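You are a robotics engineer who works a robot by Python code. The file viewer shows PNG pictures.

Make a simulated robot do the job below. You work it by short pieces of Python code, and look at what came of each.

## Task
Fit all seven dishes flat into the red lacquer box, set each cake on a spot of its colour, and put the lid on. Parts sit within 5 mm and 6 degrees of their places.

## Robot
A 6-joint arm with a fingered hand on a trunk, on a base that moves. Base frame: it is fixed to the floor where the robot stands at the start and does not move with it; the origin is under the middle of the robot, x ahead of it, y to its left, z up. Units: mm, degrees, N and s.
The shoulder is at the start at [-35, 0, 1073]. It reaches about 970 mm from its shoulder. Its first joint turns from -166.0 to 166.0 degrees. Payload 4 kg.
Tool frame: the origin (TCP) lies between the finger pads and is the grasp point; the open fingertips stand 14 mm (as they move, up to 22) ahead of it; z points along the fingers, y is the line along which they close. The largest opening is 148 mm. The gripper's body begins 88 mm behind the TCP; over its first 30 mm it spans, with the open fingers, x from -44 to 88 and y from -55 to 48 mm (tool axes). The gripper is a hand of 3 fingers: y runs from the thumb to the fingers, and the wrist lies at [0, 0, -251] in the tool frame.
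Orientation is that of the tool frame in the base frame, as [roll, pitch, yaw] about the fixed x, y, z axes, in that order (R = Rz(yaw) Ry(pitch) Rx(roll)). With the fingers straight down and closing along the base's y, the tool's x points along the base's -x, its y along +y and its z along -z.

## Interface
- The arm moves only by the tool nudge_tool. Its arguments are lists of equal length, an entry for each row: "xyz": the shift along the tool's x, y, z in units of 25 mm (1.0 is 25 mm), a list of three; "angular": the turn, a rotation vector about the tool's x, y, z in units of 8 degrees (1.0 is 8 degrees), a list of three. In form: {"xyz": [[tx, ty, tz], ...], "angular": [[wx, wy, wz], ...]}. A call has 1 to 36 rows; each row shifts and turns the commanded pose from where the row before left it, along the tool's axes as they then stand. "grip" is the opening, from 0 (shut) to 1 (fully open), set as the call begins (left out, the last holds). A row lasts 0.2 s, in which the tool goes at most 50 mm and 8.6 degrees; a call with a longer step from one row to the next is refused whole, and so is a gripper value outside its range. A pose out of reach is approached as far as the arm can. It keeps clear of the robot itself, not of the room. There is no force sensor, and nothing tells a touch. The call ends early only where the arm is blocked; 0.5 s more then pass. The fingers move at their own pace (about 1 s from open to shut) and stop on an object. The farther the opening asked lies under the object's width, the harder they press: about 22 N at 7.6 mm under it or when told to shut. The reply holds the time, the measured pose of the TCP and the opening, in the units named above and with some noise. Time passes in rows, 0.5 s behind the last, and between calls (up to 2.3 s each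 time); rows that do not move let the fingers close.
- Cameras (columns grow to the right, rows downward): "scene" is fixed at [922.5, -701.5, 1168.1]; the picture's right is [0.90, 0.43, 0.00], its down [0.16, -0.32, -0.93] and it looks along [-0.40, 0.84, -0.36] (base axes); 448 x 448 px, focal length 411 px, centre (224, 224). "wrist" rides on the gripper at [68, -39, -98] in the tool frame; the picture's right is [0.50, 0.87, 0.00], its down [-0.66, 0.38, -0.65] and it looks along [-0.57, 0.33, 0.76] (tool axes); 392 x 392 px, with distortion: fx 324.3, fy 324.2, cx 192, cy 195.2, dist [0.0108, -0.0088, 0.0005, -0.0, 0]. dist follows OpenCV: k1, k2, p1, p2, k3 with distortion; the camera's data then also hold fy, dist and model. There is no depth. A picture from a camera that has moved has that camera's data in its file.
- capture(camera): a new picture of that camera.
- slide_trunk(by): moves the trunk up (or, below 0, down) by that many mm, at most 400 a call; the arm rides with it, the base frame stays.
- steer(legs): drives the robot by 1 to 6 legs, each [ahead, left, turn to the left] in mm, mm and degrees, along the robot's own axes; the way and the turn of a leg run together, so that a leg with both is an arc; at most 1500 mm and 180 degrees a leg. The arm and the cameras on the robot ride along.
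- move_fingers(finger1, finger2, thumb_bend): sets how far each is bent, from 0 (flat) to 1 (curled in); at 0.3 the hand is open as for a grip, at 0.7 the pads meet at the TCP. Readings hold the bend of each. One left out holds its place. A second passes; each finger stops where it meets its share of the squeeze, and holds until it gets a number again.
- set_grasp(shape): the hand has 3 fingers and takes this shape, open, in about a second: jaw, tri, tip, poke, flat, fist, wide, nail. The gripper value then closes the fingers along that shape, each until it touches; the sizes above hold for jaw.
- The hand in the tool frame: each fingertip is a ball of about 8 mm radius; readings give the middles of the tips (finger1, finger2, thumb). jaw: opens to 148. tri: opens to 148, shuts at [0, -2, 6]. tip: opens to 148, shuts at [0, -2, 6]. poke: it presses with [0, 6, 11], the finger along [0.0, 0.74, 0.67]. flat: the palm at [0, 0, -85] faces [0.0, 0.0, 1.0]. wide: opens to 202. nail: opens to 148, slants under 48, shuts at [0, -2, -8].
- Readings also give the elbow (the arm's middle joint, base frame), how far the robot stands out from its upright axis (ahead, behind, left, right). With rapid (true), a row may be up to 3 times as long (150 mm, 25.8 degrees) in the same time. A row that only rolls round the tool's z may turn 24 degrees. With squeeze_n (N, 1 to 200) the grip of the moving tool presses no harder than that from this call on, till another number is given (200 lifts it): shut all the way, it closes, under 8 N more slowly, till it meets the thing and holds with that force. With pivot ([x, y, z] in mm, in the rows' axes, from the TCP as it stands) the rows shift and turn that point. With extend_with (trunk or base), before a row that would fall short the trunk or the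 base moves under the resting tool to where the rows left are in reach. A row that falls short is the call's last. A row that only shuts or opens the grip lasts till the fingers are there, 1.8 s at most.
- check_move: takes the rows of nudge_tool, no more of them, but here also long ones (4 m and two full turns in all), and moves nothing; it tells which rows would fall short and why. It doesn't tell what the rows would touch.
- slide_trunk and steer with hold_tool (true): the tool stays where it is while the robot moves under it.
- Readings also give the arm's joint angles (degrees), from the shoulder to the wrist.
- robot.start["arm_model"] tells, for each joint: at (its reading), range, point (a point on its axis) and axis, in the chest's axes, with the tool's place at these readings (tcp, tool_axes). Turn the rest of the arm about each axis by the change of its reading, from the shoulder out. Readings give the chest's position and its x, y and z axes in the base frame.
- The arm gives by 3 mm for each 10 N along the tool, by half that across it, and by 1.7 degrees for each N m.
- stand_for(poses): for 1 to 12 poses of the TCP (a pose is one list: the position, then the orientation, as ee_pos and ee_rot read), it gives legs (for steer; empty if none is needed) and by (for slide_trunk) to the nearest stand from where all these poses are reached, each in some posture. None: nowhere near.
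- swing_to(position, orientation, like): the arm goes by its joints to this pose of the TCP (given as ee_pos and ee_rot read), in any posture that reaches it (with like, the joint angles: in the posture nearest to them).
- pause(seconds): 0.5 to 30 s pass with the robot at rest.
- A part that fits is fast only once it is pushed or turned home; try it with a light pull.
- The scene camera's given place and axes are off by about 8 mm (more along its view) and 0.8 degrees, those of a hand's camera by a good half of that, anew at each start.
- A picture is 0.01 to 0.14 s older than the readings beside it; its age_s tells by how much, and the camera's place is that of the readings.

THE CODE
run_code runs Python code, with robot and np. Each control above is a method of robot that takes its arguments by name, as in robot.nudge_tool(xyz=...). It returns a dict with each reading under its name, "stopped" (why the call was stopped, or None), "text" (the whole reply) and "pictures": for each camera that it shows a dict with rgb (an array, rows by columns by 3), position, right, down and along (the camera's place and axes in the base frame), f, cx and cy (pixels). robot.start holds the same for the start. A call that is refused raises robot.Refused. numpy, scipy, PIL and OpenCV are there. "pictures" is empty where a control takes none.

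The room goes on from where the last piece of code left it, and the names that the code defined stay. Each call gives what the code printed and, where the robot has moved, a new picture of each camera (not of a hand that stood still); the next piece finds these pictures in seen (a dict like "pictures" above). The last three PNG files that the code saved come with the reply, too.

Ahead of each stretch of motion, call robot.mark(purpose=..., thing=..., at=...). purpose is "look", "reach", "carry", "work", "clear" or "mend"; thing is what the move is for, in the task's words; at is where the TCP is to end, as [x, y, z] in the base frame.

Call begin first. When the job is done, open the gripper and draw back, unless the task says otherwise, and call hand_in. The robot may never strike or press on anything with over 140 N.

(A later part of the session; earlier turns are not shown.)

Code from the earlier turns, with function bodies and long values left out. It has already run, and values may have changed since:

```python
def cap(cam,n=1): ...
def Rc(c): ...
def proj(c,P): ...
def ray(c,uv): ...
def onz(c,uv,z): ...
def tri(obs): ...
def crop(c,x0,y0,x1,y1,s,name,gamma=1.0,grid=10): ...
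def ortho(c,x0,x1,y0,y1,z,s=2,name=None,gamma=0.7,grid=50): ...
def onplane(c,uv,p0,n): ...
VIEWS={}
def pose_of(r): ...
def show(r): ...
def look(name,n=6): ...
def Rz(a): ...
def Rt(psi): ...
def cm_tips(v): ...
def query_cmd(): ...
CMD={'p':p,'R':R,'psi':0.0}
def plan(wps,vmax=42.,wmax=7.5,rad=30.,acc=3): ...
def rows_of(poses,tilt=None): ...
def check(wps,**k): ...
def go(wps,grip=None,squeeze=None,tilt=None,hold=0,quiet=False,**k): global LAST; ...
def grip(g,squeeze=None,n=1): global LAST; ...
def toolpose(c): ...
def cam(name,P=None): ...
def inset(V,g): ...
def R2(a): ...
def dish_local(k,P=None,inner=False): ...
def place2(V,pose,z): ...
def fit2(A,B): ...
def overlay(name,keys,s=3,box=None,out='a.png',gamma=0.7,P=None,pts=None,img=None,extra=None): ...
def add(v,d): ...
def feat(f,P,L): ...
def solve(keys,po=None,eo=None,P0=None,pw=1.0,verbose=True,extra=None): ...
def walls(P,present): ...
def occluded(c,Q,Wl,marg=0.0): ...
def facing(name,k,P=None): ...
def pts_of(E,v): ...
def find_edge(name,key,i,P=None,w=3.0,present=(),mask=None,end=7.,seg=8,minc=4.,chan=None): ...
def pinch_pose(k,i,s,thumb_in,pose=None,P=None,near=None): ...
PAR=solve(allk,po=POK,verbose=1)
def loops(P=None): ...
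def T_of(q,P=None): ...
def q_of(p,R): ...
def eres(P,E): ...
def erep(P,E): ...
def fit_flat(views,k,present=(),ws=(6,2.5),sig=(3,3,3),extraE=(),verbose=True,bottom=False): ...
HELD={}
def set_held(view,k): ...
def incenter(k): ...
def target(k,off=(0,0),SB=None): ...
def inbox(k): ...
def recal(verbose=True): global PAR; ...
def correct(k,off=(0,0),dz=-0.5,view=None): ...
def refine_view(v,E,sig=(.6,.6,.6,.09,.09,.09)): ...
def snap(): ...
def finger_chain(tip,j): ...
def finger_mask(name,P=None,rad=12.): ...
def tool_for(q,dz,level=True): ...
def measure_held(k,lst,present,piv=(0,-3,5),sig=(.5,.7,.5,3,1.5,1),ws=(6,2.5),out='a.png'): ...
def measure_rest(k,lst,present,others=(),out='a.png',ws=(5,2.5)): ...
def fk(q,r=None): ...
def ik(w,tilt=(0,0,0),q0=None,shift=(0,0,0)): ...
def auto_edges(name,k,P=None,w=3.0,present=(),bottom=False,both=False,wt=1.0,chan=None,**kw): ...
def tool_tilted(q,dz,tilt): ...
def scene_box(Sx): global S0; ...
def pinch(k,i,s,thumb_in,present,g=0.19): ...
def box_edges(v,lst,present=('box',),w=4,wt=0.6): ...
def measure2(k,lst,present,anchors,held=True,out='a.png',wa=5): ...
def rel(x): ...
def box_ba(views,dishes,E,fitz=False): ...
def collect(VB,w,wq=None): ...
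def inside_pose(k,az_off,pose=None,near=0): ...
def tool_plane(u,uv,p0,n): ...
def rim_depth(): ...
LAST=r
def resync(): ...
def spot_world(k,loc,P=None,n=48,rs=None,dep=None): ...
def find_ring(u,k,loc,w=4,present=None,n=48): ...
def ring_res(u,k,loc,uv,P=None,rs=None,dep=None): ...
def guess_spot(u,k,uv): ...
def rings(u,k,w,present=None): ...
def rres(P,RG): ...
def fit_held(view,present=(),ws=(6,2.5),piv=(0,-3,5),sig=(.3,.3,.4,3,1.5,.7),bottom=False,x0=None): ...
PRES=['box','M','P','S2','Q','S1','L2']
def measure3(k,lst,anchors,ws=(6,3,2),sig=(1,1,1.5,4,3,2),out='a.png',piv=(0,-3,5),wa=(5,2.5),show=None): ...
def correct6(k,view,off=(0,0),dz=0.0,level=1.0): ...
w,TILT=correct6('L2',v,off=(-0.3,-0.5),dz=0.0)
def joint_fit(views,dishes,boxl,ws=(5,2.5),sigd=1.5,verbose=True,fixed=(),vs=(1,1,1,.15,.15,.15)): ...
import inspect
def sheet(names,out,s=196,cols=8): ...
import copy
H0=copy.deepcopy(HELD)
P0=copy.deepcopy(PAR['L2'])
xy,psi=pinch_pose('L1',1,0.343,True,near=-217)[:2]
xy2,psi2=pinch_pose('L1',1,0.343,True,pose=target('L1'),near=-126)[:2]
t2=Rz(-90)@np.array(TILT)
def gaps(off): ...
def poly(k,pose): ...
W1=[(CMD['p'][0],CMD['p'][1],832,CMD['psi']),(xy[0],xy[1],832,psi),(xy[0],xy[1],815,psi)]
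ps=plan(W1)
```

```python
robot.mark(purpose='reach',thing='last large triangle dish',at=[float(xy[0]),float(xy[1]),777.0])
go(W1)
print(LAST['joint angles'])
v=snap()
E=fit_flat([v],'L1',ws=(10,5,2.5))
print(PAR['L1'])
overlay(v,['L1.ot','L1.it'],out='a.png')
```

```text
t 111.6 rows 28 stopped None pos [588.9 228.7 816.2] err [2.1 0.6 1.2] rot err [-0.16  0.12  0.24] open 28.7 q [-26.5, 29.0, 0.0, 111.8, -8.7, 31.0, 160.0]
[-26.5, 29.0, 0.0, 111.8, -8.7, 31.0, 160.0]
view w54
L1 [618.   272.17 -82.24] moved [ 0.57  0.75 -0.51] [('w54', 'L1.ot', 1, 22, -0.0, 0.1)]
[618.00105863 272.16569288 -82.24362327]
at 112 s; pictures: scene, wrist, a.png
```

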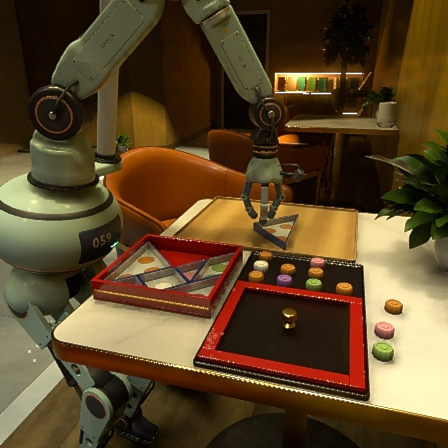

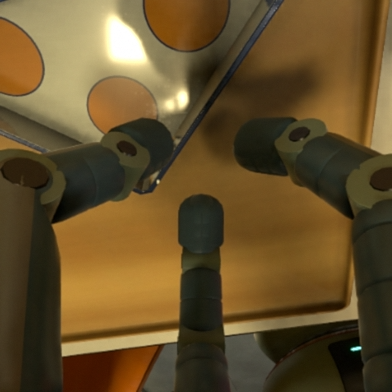

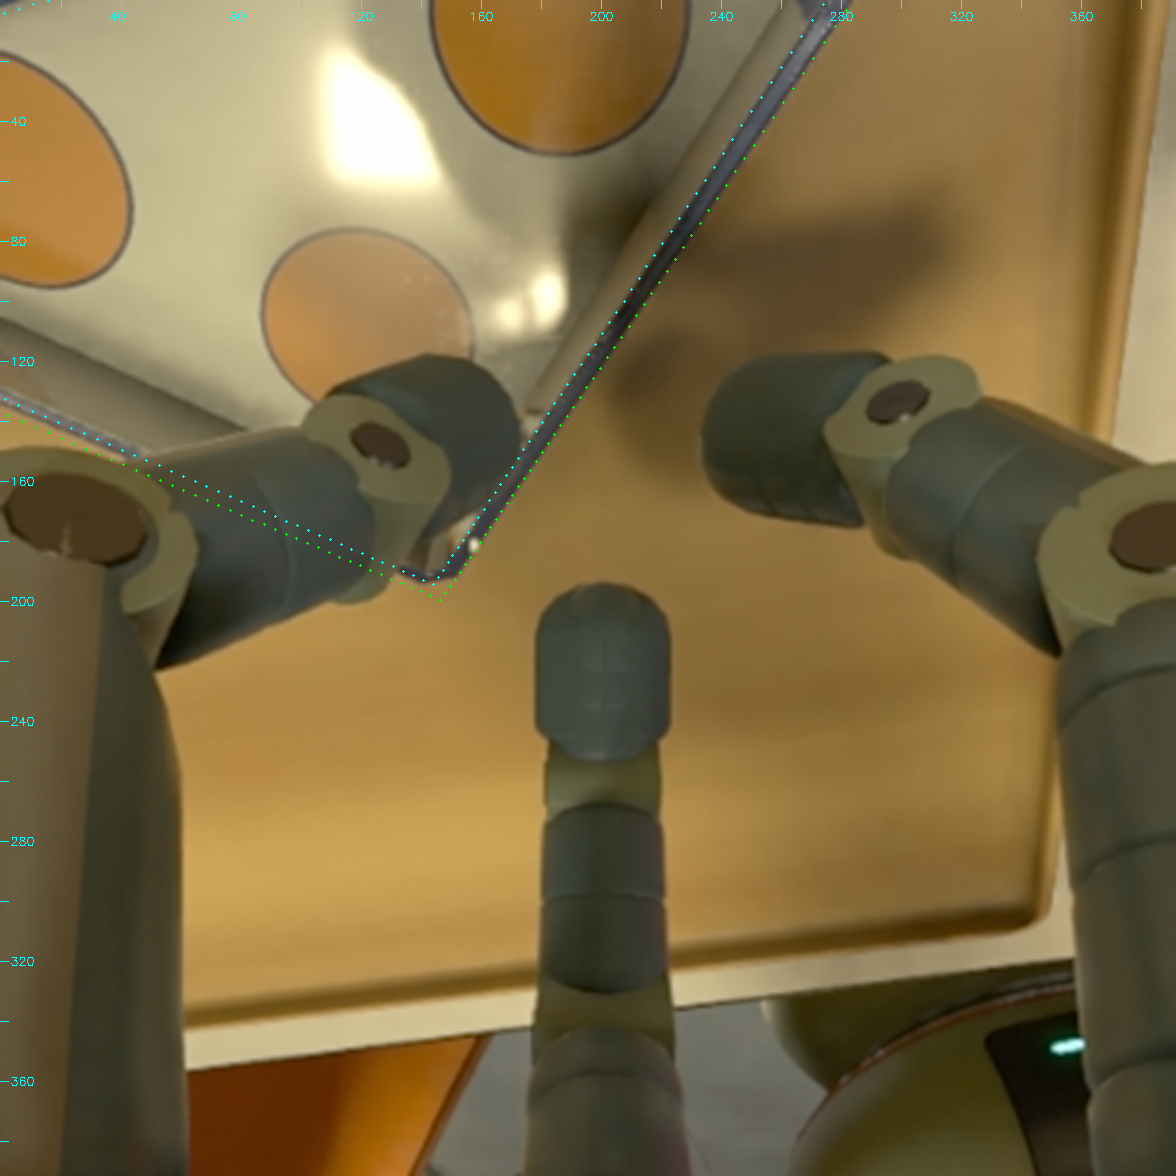

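```python
PL1=PAR['L1'].copy()
set_held(v,'L1')
fit_held(v,ws=(8,5,2.5),sig=(3,3,3,0.3,0.3,2))
print(PAR['L1'],HELD)
def rimz():
    R=HELD['R']; p=HELD['p']; n=R[:,2]
    return p[2]-(n[0]*(0-p[0])+n[1]*(-3.4-p[1]))/n[2]
print('rim in tool',rimz())
c=cam(v); print(c['toolp'])
xyb,psib=pinch_pose('L1',1,0.343,True,pose=PAR['L1'][:3],near=-217)[:2]
print(xyb,psib, xyb-c['toolp'][:2])
overlay(v,['L1.ot','L1.it'],out='a.png')
```

```text
held at [ -2.34 -53.71  39.32]
slip [ 1.29  0.18  0.38  0.05  0.11 -0.09] pose [618.94 271.29 -82.16 775.76  -0.02  -0.12] [('w54', 'L1.ot', 0, 3, 0.1, 0.0), ('w54', 'L1.ot', 1, 29, 0.0, 0.1)] [(30, 0.0, 0.1), (22, 0.0, 0.1), (24, -0.0, 0.1)]
[618.94121141 271.28527295 -82.15583403 775.76395449  -0.02331241  -0.12167643] {'k': 'L1', 'p': array([ -1.0577861 , -53.56196893,  39.65471401]), 'R': array([[ 0.69926248,  0.71486497, -0.00026139],
       [ 0.71485498, -0.69925068,  0.00555367],
       [ 0.00378734, -0.00407033, -0.99998454]])}
rim in tool 39.933024786150575
[587.96873666 227.80042386 815.66725608]
[588.0106988  228.21830998] -217.15583402752227 [0.04196214 0.41788613]
at 112 s; pictures: a.png
```

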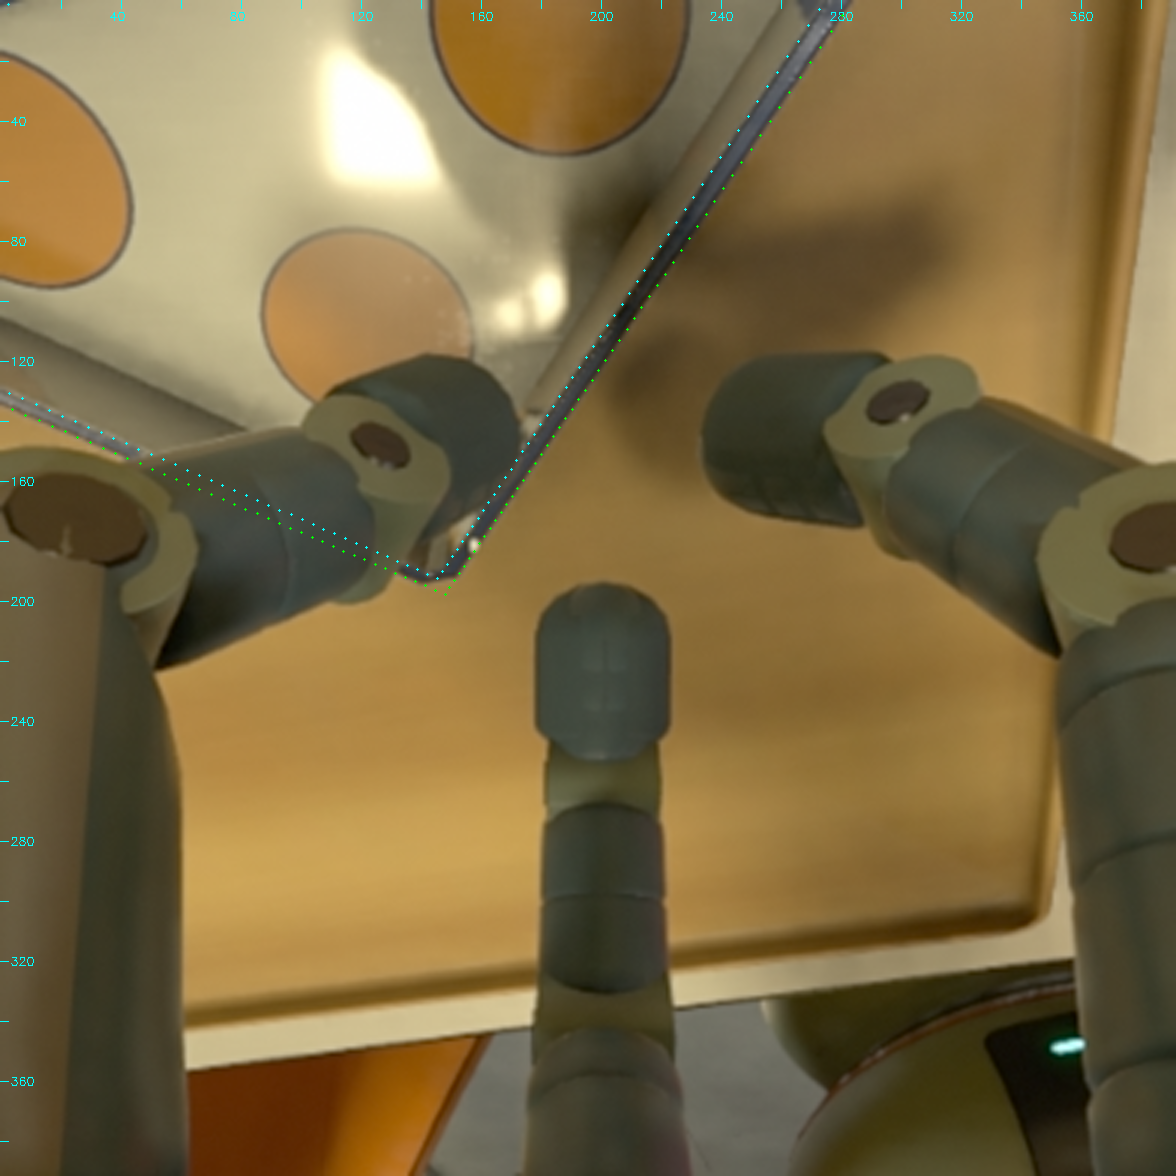

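```python
go([(CMD['p'][0]+0.0,CMD['p'][1]+0.4,775.3,psib)])
v=snap()
set_held(v,'L1')
fit_held(v,ws=(8,5,2.5),sig=(3,3,3,0.3,0.3,2))
def wall_in_tool():
    V=np.c_[dish_local(HELD['k']),np.zeros(3)]; Vi=np.c_[dish_local(HELD['k'],inner=True),np.zeros(3)]
    W=((V+Vi)/2)@HELD['R'].T+HELD['p']; a,b=W[1],W[2]; t=(0-a[0])/(b[0]-a[0]); return np.round(a+t*(b-a),2), round(float(t),3)
print('rim in tool',rimz(),wall_in_tool())
```

```text
t 112.6 rows 3 stopped None pos [587.7 229.3 775.9] err [0.9 0.8 0.6] rot err [-0.16  0.12  0.16] open 28.7 q [-26.3, 34.3, 0.0, 111.2, -10.0, 26.3, 161.7]
view w55
held at [ -1.   -52.3   -0.86]
slip [ 0.23 -0.13 -0.08 -0.04  0.25 -0.09] pose [619.13 271.32 -82.07 775.8   -0.21  -0.29] [('w55', 'L1.ot', 0, 9, 0.0, 0.0), ('w55', 'L1.ot', 1, 36, 0.0, 0.1), ('w55', 'L1.it', 2, 4, -0.1, 0.0)] [(11, 0.0, 0.1), (5, 0.2, 0.1), (31, -0.0, 0.1)]
rim in tool -0.7270294372165373 (array([ 0.  , -2.83, -0.73]), 0.342)
at 113 s; pictures: scene, wrist
```

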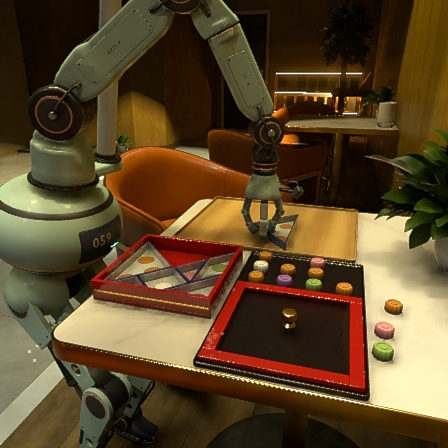

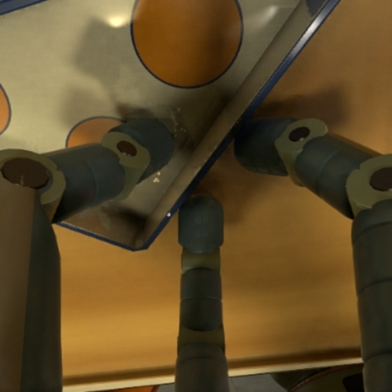

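```python
tg=target('L1')
robot.mark(purpose='carry',thing='last large triangle dish',at=[float(xy2[0]),float(xy2[1]),793.0])
grip(0)
print(LAST['opening'],LAST['fingertips'])
go([(CMD['p'][0]-1,CMD['p'][1]-2,803.3,CMD['psi'])])
v=snap()
fit_held(v,ws=(10,6,2.5),sig=(1,1,1.5,5,2,1))
print('rim in tool',rimz(),wall_in_tool(),np.round(np.degrees(HELD['R'][:2,2]),2))
overlay(v,['L1.ot','L1.it'],out='a.png')
```

```text
t 114.1 grip: open 3.7 tips [[5.9, 3.1, 5.9], [-7.1, 4.1, 4.3], [0.2, -10.1, 5.9]] err [1.  0.7 0.9] [-0.22  0.04  0.16] None
3.7 [[5.9, 3.1, 5.9], [-7.1, 4.1, 4.3], [0.2, -10.1, 5.9]]
t 115.1 rows 3 stopped None pos [587.  226.6 803.4] err [1.2 0.1 0.1] rot err [-0.3   0.1   0.16] open 4.1 q [-26.3, 30.6, 0.0, 111.8, -9.2, 29.4, 160.7]
view w56
slip [-0.45 -0.69 -1.03 -4.92 -0.65  0.3 ] pose [620.32 269.63 -82.4  800.67  -3.91   3.27] [('w56', 'L1.ot', 0, 4, 0.1, 0.0), ('w56', 'L1.ot', 1, 35, -0.0, 0.1), ('w56', 'L1.it', 2, 2, -0.2, 0.0)] [(20, 0.0, 0.1), (10, 0.0, 0.1), (31, 0.0, 0.0)]
rim in tool -1.792515248951562 (array([ 0.  , -4.01, -1.74]), 0.344) [ 0.43 -4.71]
at 115 s; pictures: scene, wrist, a.png
```

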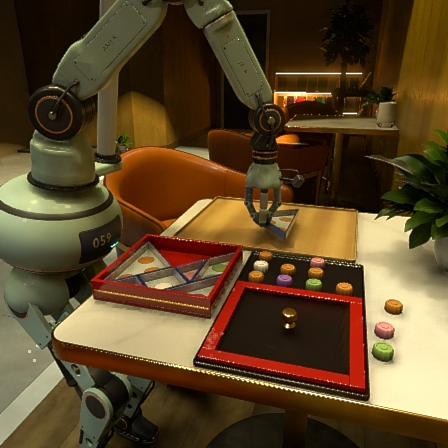

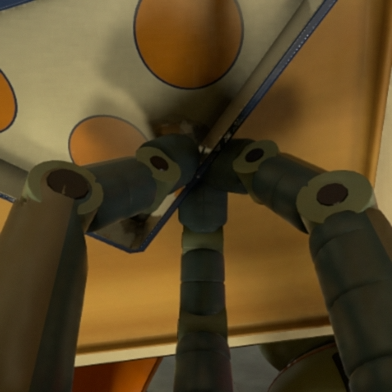

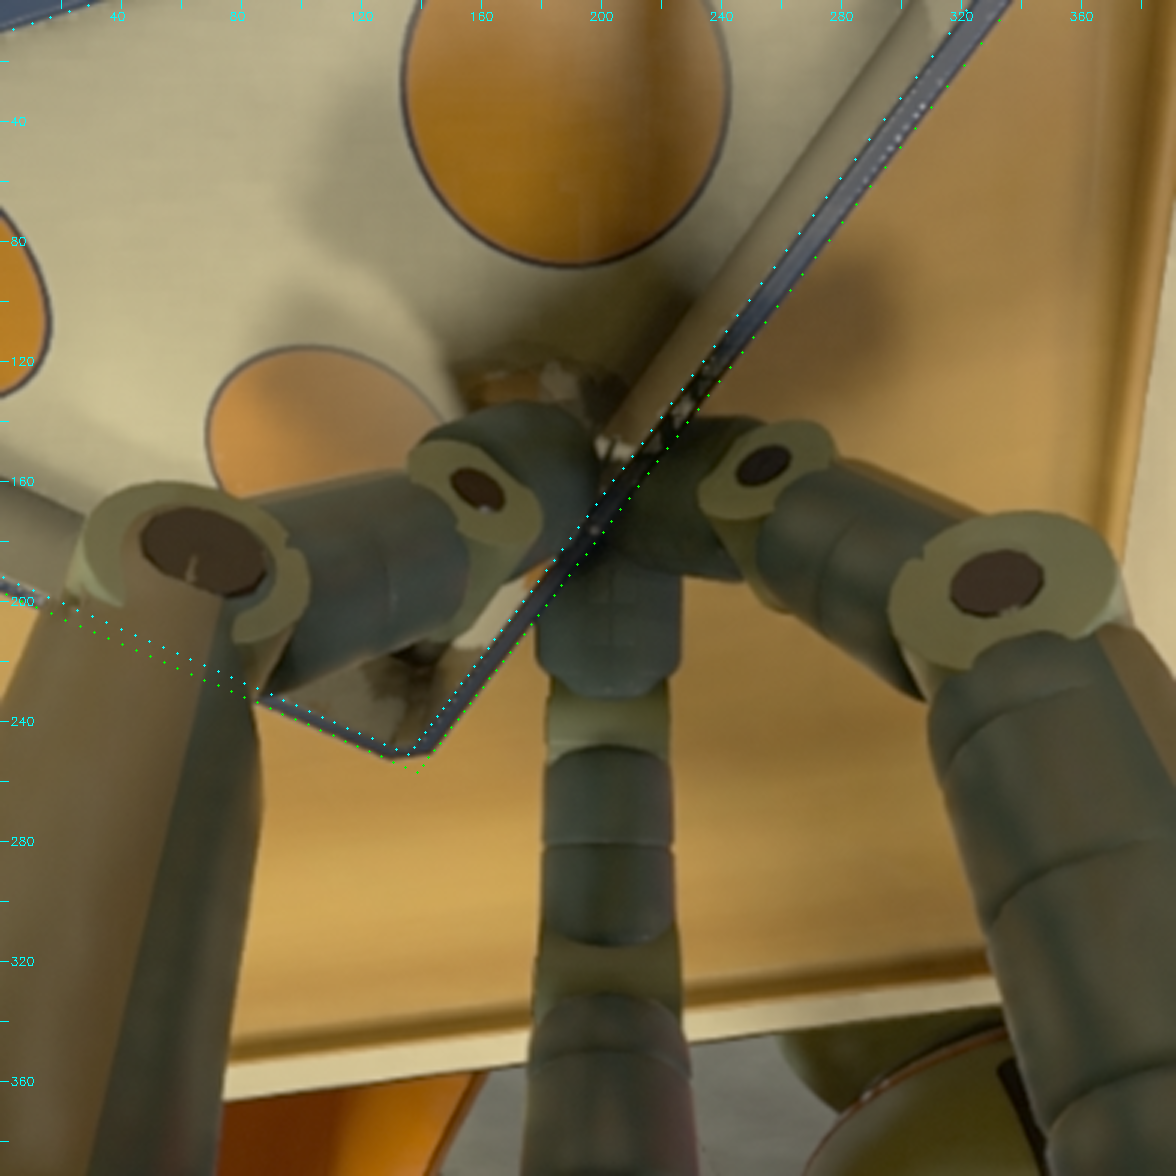

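```python
q=target('L1',(0,-0.3))
w,TILT=tool_for(q,39)
print(w,TILT)
TILT=np.array(TILT)*1.08
w=tool_tilted(q,39,TILT); print(w,TILT)
```

```text
[ 531.05572957   -8.72121584  815.70406564 -125.27592259] [3.07776569 3.59941023 0.        ]
[ 531.04446228   -8.71158497  815.35268778 -125.27592547] [3.32398694 3.88736305 0.        ]
at 115 s; pictures: none, as the robot has not moved
```

```python
go([(CMD['p'][0],CMD['p'][1],836,CMD['psi']),(w[0],w[1],836,w[3]),tuple(w)],tilt=TILT,vmax=34,wmax=7.0)
v=snap()
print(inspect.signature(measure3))
measure3('L1',[('box.it',2),('box.ot',2),('box.it',0),('box.ot',0),('box.it',1),('box.ot',1)],['Q','M','S1','P','S2','L2']) if False else None
overlay(v,['box.it','box.ot']+[k+'.ot' for k in ['Q','M','S1','P','S2','L2']],out='a.png')
```

```text
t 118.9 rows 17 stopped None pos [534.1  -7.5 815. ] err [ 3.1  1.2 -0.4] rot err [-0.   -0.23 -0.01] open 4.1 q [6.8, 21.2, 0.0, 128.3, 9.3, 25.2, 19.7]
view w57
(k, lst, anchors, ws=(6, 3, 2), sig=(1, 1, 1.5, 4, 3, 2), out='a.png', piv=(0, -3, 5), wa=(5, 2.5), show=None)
at 119 s; pictures: scene, wrist, a.png
```

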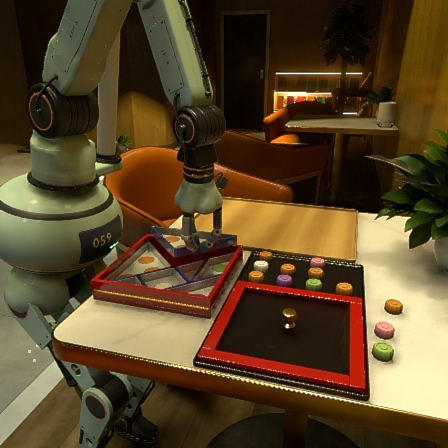

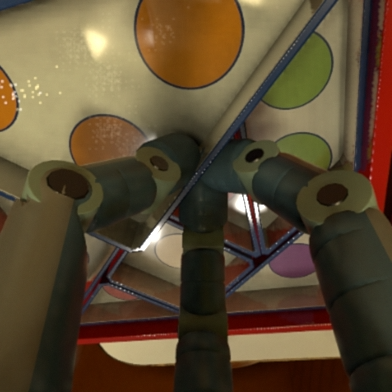

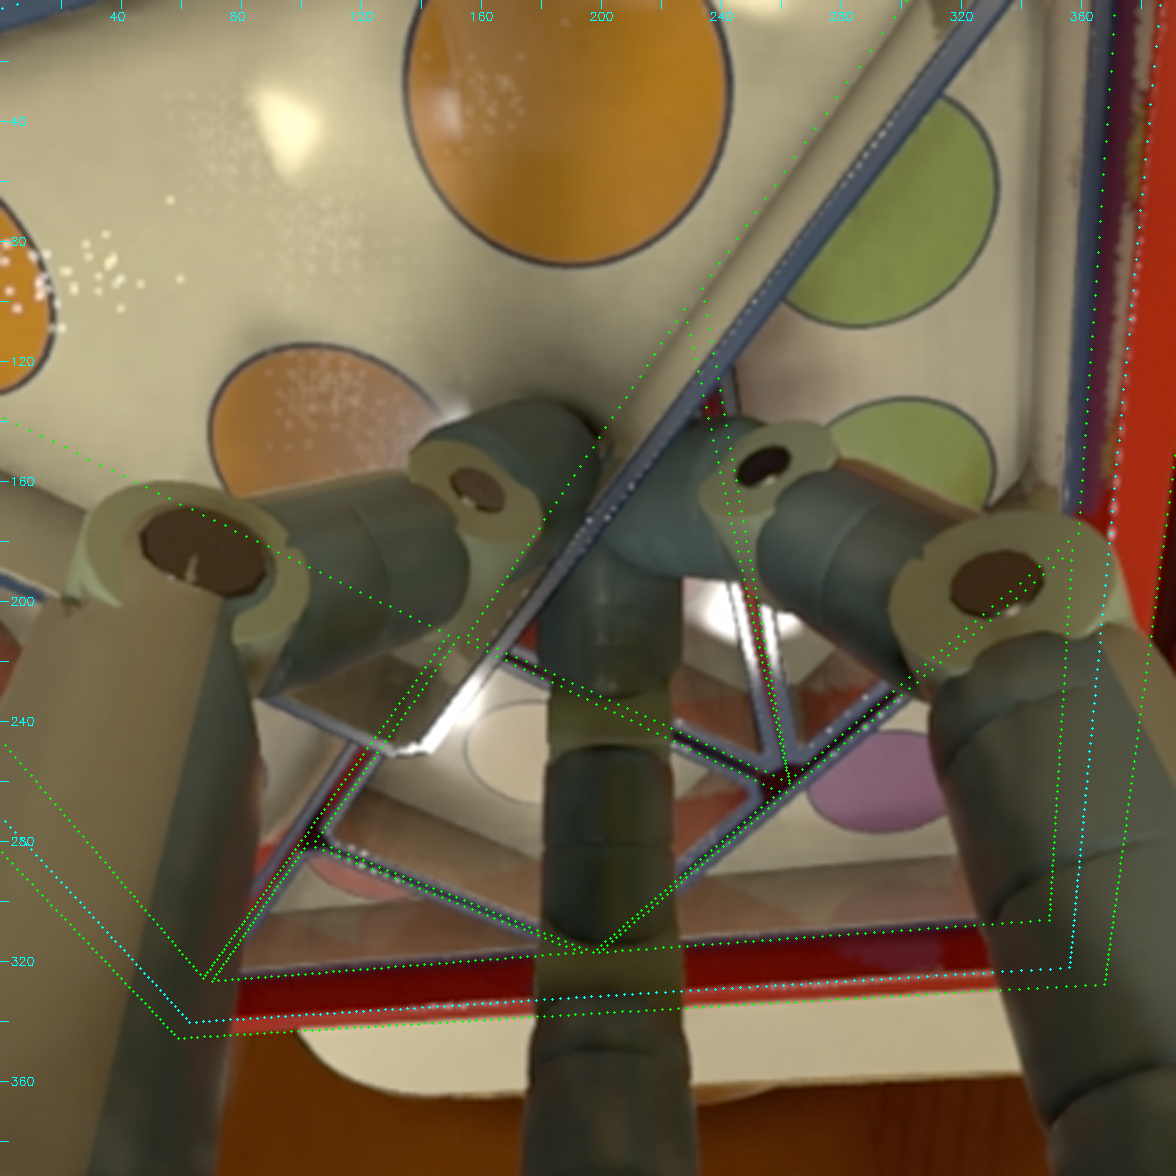

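```python
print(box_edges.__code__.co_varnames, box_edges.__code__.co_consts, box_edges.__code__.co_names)
print(PRES)
r=measure3('L1',[('box.it',0),('box.ot',0),('box.it',1)],['Q','M','P','S1','S2'])
print(r if not isinstance(r,(list,tuple)) else type(r))
print('rim in tool',rimz(),wall_in_tool(),np.round(np.degrees(HELD['R'][:2,2]),2))
```

```text
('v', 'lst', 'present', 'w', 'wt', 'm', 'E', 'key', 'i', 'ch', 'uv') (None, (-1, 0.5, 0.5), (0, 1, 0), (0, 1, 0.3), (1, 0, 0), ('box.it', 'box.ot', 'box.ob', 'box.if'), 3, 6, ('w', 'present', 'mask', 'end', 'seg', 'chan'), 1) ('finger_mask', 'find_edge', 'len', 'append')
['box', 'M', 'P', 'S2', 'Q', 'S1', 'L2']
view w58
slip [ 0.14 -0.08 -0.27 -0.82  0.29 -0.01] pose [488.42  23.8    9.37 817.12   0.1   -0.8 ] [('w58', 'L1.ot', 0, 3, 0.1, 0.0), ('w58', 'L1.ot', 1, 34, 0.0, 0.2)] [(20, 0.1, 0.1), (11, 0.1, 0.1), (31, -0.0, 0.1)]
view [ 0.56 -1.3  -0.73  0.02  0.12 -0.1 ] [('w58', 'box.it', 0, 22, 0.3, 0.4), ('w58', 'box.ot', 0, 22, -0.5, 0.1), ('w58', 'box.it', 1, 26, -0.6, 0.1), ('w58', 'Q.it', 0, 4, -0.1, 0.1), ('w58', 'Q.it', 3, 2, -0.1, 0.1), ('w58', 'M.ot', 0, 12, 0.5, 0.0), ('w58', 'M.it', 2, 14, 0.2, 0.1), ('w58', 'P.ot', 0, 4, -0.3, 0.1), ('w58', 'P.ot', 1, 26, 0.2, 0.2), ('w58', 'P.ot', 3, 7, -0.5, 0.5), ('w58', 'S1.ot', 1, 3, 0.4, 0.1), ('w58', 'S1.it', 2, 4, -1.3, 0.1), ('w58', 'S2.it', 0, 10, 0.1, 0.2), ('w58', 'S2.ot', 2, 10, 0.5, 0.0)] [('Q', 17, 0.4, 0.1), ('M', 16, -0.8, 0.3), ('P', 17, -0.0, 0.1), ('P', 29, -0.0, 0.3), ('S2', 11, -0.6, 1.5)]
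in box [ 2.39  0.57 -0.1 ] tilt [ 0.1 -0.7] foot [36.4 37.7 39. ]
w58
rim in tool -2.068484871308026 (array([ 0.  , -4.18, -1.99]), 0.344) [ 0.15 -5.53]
at 119 s; pictures: a.png
```

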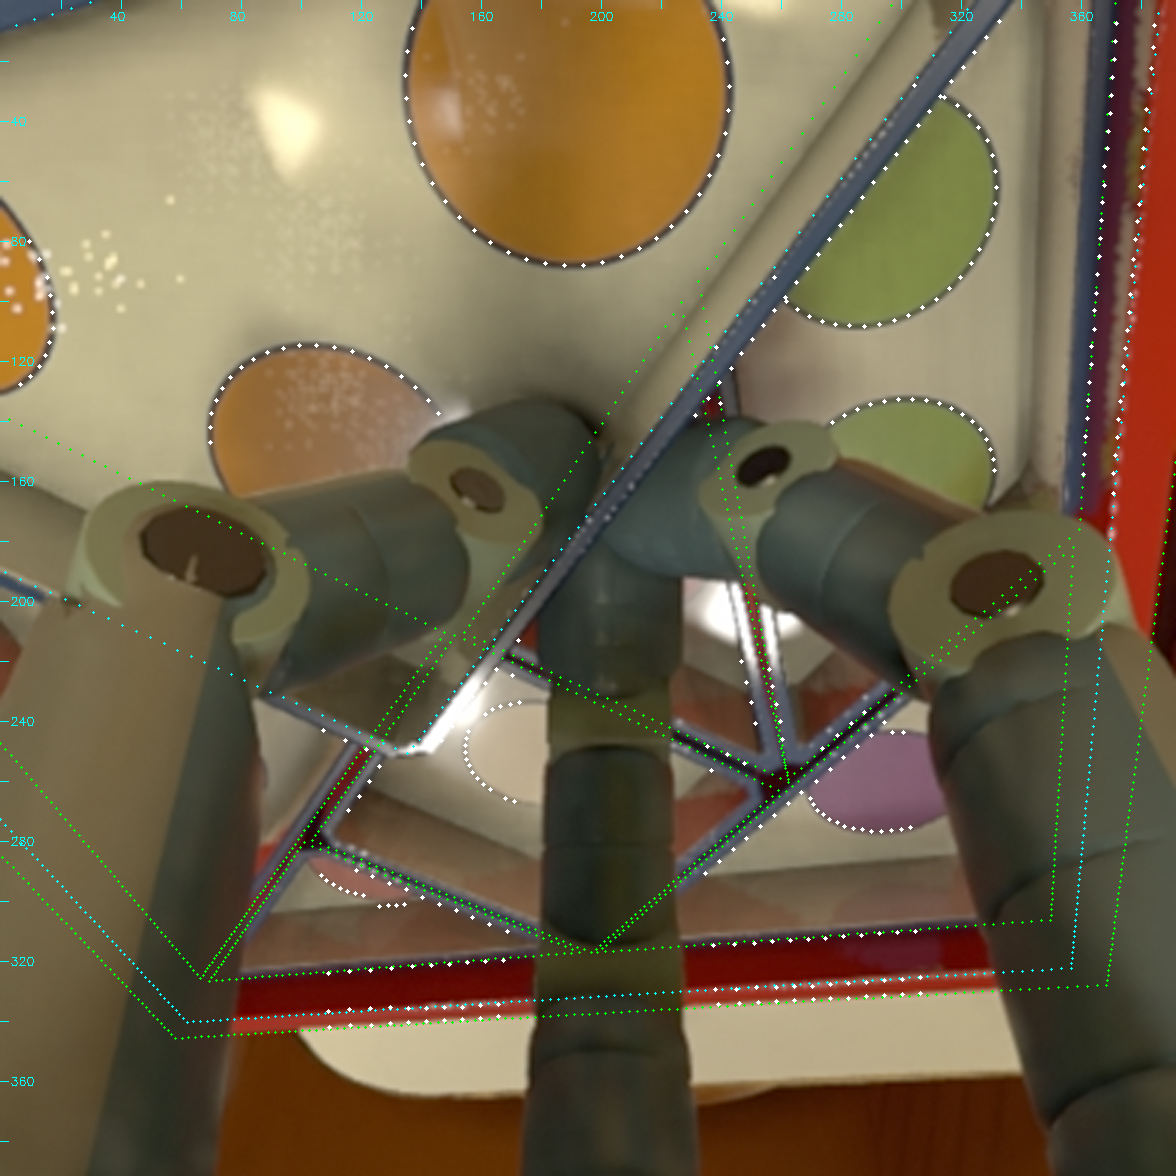

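```python
v='w58'
w,TILT=correct6('L1',v,off=(0,-1.3),dz=26.0)
print(w,TILT)
go([(w[0],w[1],w[2]+9,w[3],4),(w[0],w[1],w[2],w[3],5)],tilt=TILT,rad=2)
v=measure3('L1',[('box.it',0),('box.ot',0),('box.it',1)],['Q','M','P','S1'])
print('rim in tool',rimz(),wall_in_tool(),np.round(np.degrees(HELD['R'][:2,2]),2))
```

```text
shift [ -2.03  -2.16 -12.19] dpsi 0.08 tilt [3.2  4.57]
(np.float64(529.0187507300512), np.float64(-10.870022278325212), np.float64(803.1673330463133), np.float64(-125.1963793708189)) [3.1973728  4.57054901 0.        ]
t 120.2 rows 5 stopped None pos [530.2 -10.6 803.3] err [1.2 0.3 0.1] rot err [-0.11 -0.02 -0.  ] open 4.1 q [7.0, 23.2, 0.0, 128.0, 8.9, 24.4, 19.9]
view w59
slip [ 0.08  0.02 -0.08  0.05  0.02 -0.06] pose [487.21  23.08   9.23 805.46  -0.09   0.15] [('w59', 'L1.ot', 0, 3, 0.0, 0.1), ('w59', 'L1.ot', 1, 32, -0.0, 0.2)] [(20, 0.1, 0.1), (11, 0.1, 0.1), (31, -0.1, 0.1)]
view [-0.6  -2.76 -1.29 -0.12  0.05  0.02] [('w59', 'box.it', 0, 22, 0.5, 0.5), ('w59', 'box.ot', 0, 22, -0.4, 0.1), ('w59', 'Q.it', 0, 7, -0.2, 0.2), ('w59', 'Q.ot', 2, 4, -0.6, 0.0), ('w59', 'Q.it', 3, 4, 0.1, 0.2), ('w59', 'M.ot', 0, 12, 0.6, 0.1), ('w59', 'M.it', 2, 14, -0.0, 0.1), ('w59', 'P.ot', 0, 4, -0.3, 0.0), ('w59', 'P.ot', 1, 10, 0.1, 0.1), ('w59', 'P.ot', 3, 9, -0.6, 0.4), ('w59', 'S1.ot', 1, 4, 0.1, 0.0), ('w59', 'S1.it', 2, 6, -0.7, 0.2)] [('Q', 18, 0.2, 0.1), ('M', 11, -0.5, 0.2), ('P', 15, -0.0, 0.1), ('P', 33, 0.0, 0.2)]
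in box [-0.37 -1.26 -0.12] tilt [-0.2  0.2] foot [25.7 25.6 24.8]
rim in tool -2.1477970853474937 (array([ 0.  , -4.16, -2.08]), 0.343) [ 0.12 -5.48]
at 120 s; pictures: scene, wrist, a.png
```

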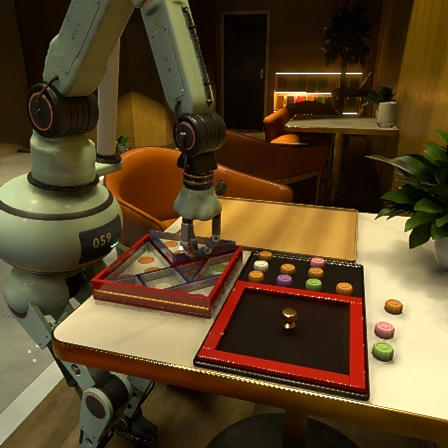

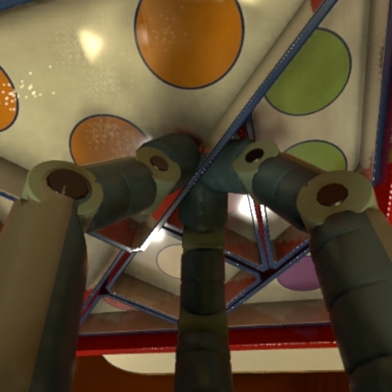

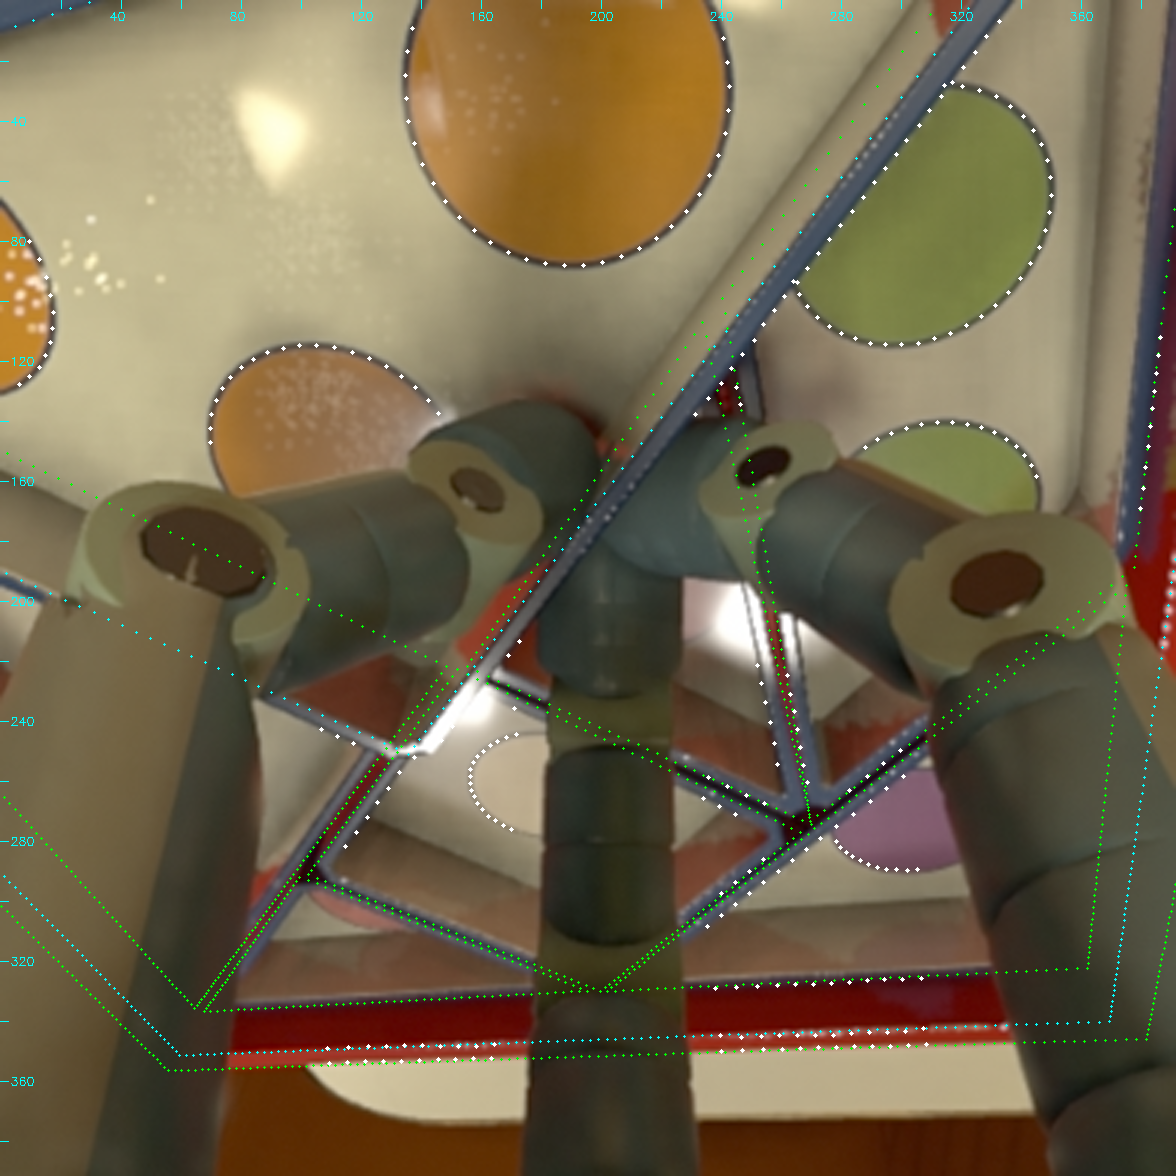

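```python
w,TILT=correct6('L1',v,off=(0,-0.3),dz=16.7,level=0.5)
print(w,TILT)
go([(w[0],w[1],w[2]+6.8,w[3],2),(w[0],w[1],w[2],w[3],3.5)],tilt=TILT,rad=1)
v=measure3('L1',[('box.it',0),('box.ot',0),('box.it',1)],['Q','M','P','S1'])
print('rim in tool',rimz(),wall_in_tool(),np.round(np.degrees(HELD['R'][:2,2]),2))
```

```text
shift [ 0.28  1.1  -8.65] dpsi 0.13 tilt [3.29 4.48]
(np.float64(529.2990883953617), np.float64(-9.766058743366706), np.float64(794.5141511051127), np.float64(-125.06484302924545)) [3.29008558 4.4797213  0.        ]
t 121.4 rows 5 stopped None pos [530.8  -8.5 795.2] err [1.5 1.3 0.7] rot err [-0.21  0.08 -0.13] open 4.1 q [6.8, 24.4, 0.0, 127.9, 9.4, 23.2, 19.5]
view w60
slip [ 0.14  0.   -0.18 -0.03  0.   -0.19] pose [485.21  21.27   9.57 797.47  -0.16   0.12] [('w60', 'L1.ot', 0, 4, 0.0, 0.1), ('w60', 'L1.ot', 1, 33, -0.0, 0.4)] [(20, 0.2, 0.1), (11, 0.0, 0.1), (31, 0.1, 0.1)]
view [ 0.82 -0.22 -0.88 -0.05 -0.33  0.23] [('w60', 'box.it', 0, 22, 0.1, 0.6), ('w60', 'box.ot', 0, 21, -0.2, 0.2), ('w60', 'Q.it', 0, 9, -0.1, 0.2), ('w60', 'Q.ot', 2, 4, -0.4, 0.1), ('w60', 'Q.it', 3, 4, 0.1, 0.1), ('w60', 'M.ot', 0, 12, 0.9, 0.1), ('w60', 'M.it', 2, 14, -0.2, 0.1), ('w60', 'P.ot', 0, 4, -0.3, 0.0), ('w60', 'P.it', 2, 18, -0.4, 0.1), ('w60', 'P.ot', 3, 10, -0.2, 0.6), ('w60', 'S1.ot', 1, 5, 0.2, 0.1), ('w60', 'S1.it', 2, 7, -0.8, 0.3)] [('Q', 18, 0.0, 0.1), ('M', 9, -0.6, 0.1), ('P', 9, 0.2, 0.1), ('P', 35, -0.2, 0.3)]
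in box [-0.99 -0.59  0.42] tilt [-0.2 -0.2] foot [17.1 17.9 17.7]
rim in tool -2.328830720836584 (array([ 0.  , -4.16, -2.26]), 0.342) [ 0.09 -5.51]
at 121 s; pictures: scene, wrist, a.png
```

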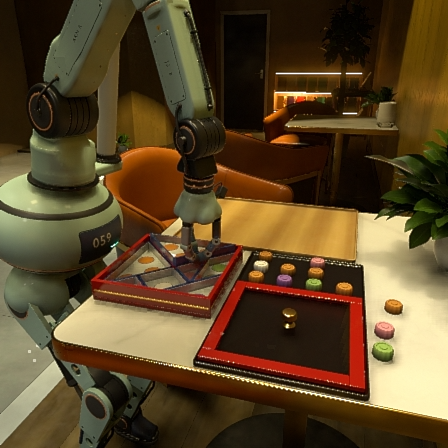

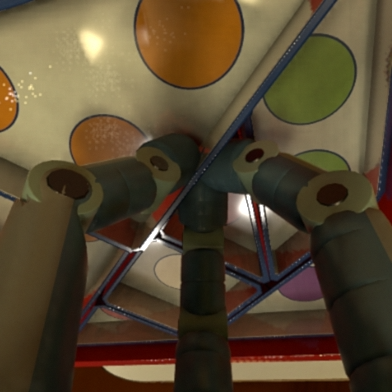

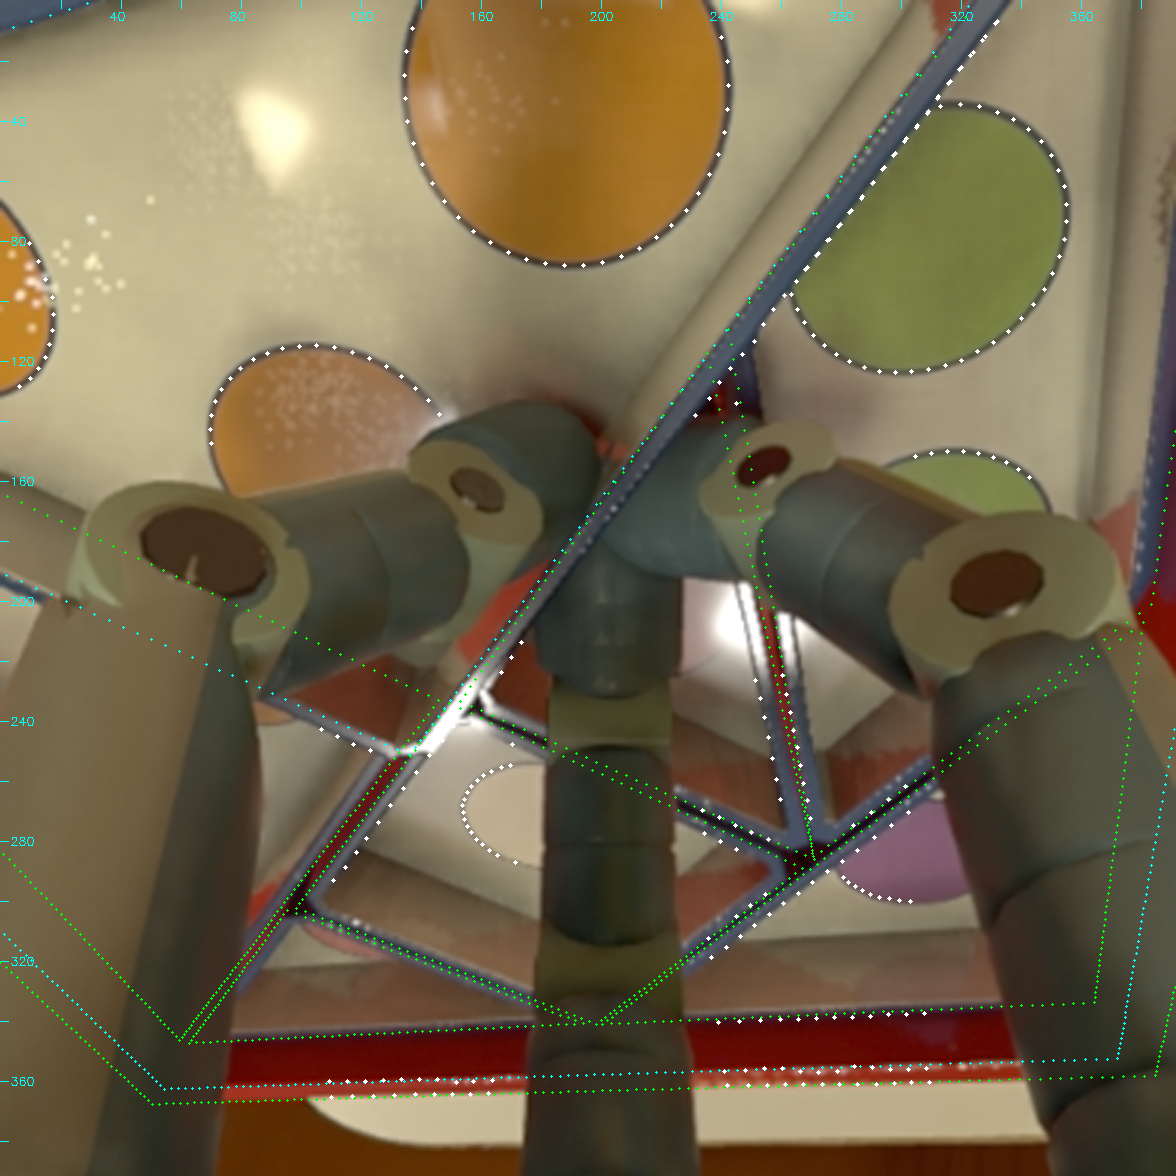

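```python
robot.mark(purpose='clear',thing='last large triangle dish',at=[float(CMD['p'][0]),float(CMD['p'][1]),830.0])
grip(0.12)
v=snap()
q=target('L1',(-0.8,-0.5)); PAR['L1']=np.r_[q,778.79]
PRES.append('L1')
joint_fit([v],['L1','P','Q','M','S1'],[('box.it',0),('box.ot',0)],fixed=('P','Q','M','S1'))
overlay(v,['box.it','box.ot']+[k+'.ot' for k in ['Q','M','S1','P','S2','L2','L1']],out='a.png')
```

```text
t 122.7 grip: open 18.5 tips [[13.9, 8.1, 5.7], [-13.9, 8.1, 5.7], [0.4, -17.4, 5.3]] err [1.5 1.2 1. ] [-0.15  0.16 -0.33] None
view w61
{'L1': [-0.71, -2.24, 0.06], 'P': [0.32, 1.47, 0.23], 'Q': [0.11, -0.28, 0.71], 'M': [0.05, 0.22, 0.81], 'S1': [0.36, -0.18, 1.49]}
{'w61': [0.44, -1.18, 0.3, -0.02, -0.05, 0.05]}
[('w61', 'M.ot', 0, 15, 0.7, 0.1), ('w61', 'M.ot', 0, 15, 0.7, 0.1)] [('w61', 'L1', 19, 0.1, 0.1), ('w61', 'L1', 22, 0.0, 0.1), ('w61', 'L1', 31, -0.2, 0.3), ('w61', 'P', 35, 0.1, 0.1), ('w61', 'Q', 18, 0.2, 0.1), ('w61', 'M', 20, -0.7, 0.2), ('w61', 'P', 35, 0.1, 0.1), ('w61', 'Q', 18, 0.2, 0.1), ('w61', 'M', 20, -0.7, 0.2)]
at 123 s; pictures: scene, wrist, a.png
```

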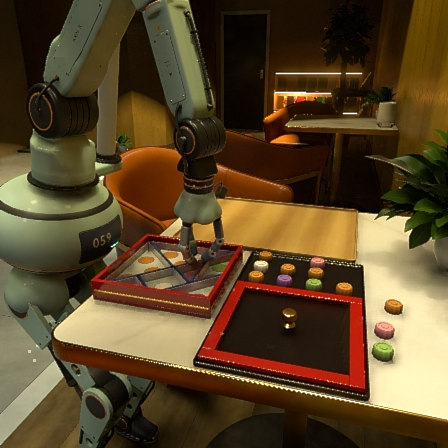

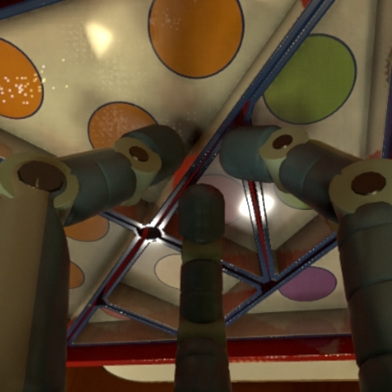

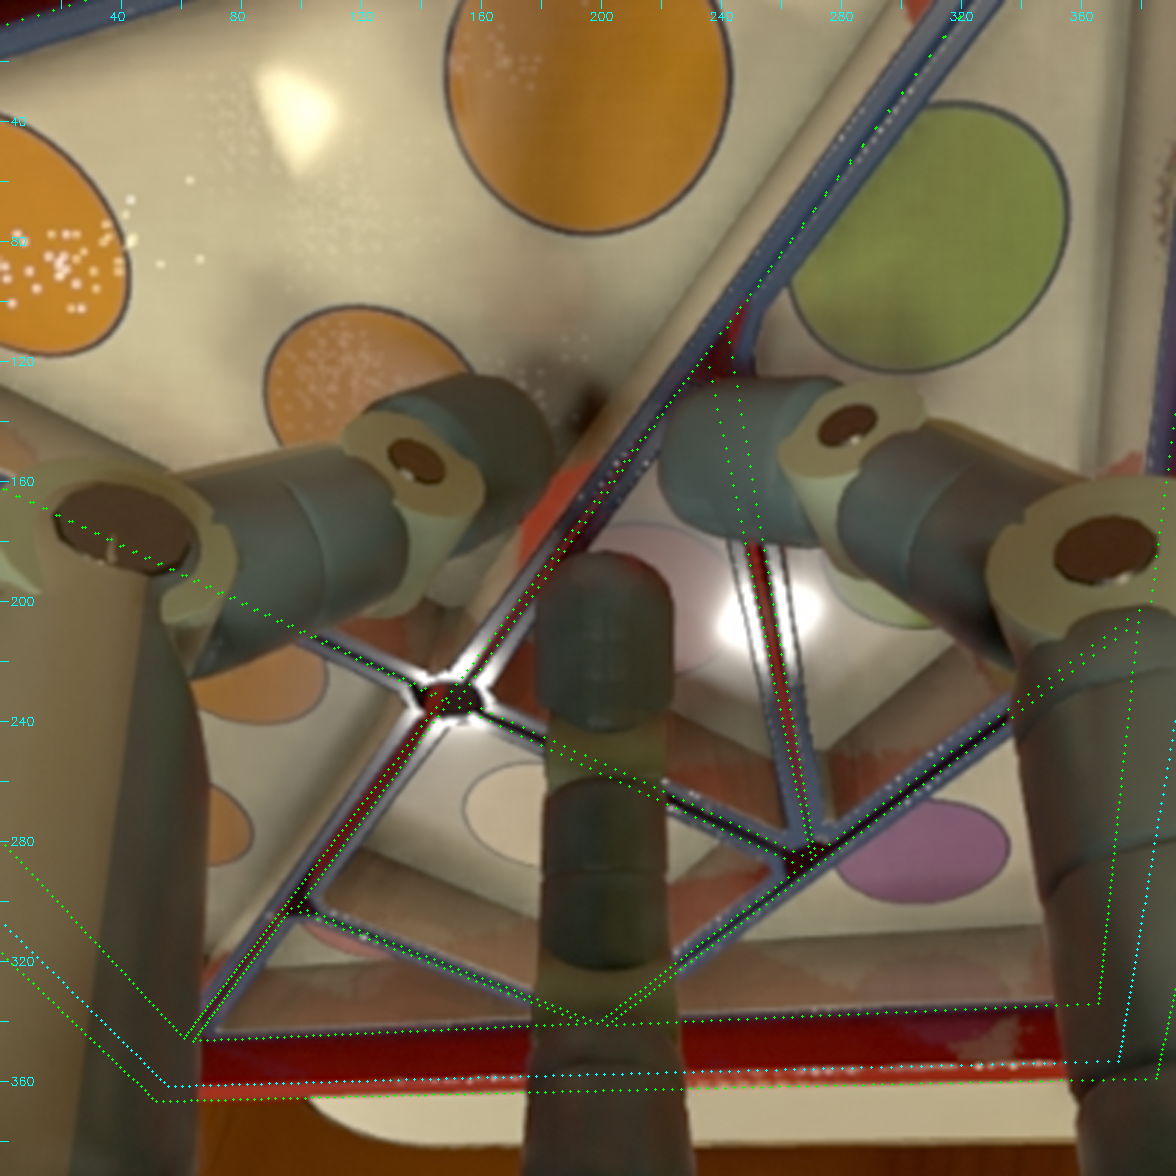

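```python
P1=PAR['L1'].copy()
set_held(v,'L1')
fit_held(v,ws=(5,2.5),sig=(3,3,3,3,3,2))
print(PAR['L1'])
PAR['L1']=P1
c=cap('scene',4)
crop(c,85,220,250,325,8,'a.png',gamma=0.8)
```

```text
held at [ -2.54 -49.84  21.12]
slip [-0.21  0.07  0.21  0.3   0.78 -0.18] pose [486.35  19.17   9.54 778.78   0.82  -0.22] [('w61', 'L1.ot', 1, 28, 0.2, 0.5), ('w61', 'L1.it', 2, 8, 0.1, 0.0)] [(20, -0.0, 0.0), (22, 0.1, 0.1), (31, -0.0, 0.1)]
[486.34990911  19.1742205    9.54122805 778.78447204   0.82257525  -0.21630506]
at 123 s; pictures: a.png
```

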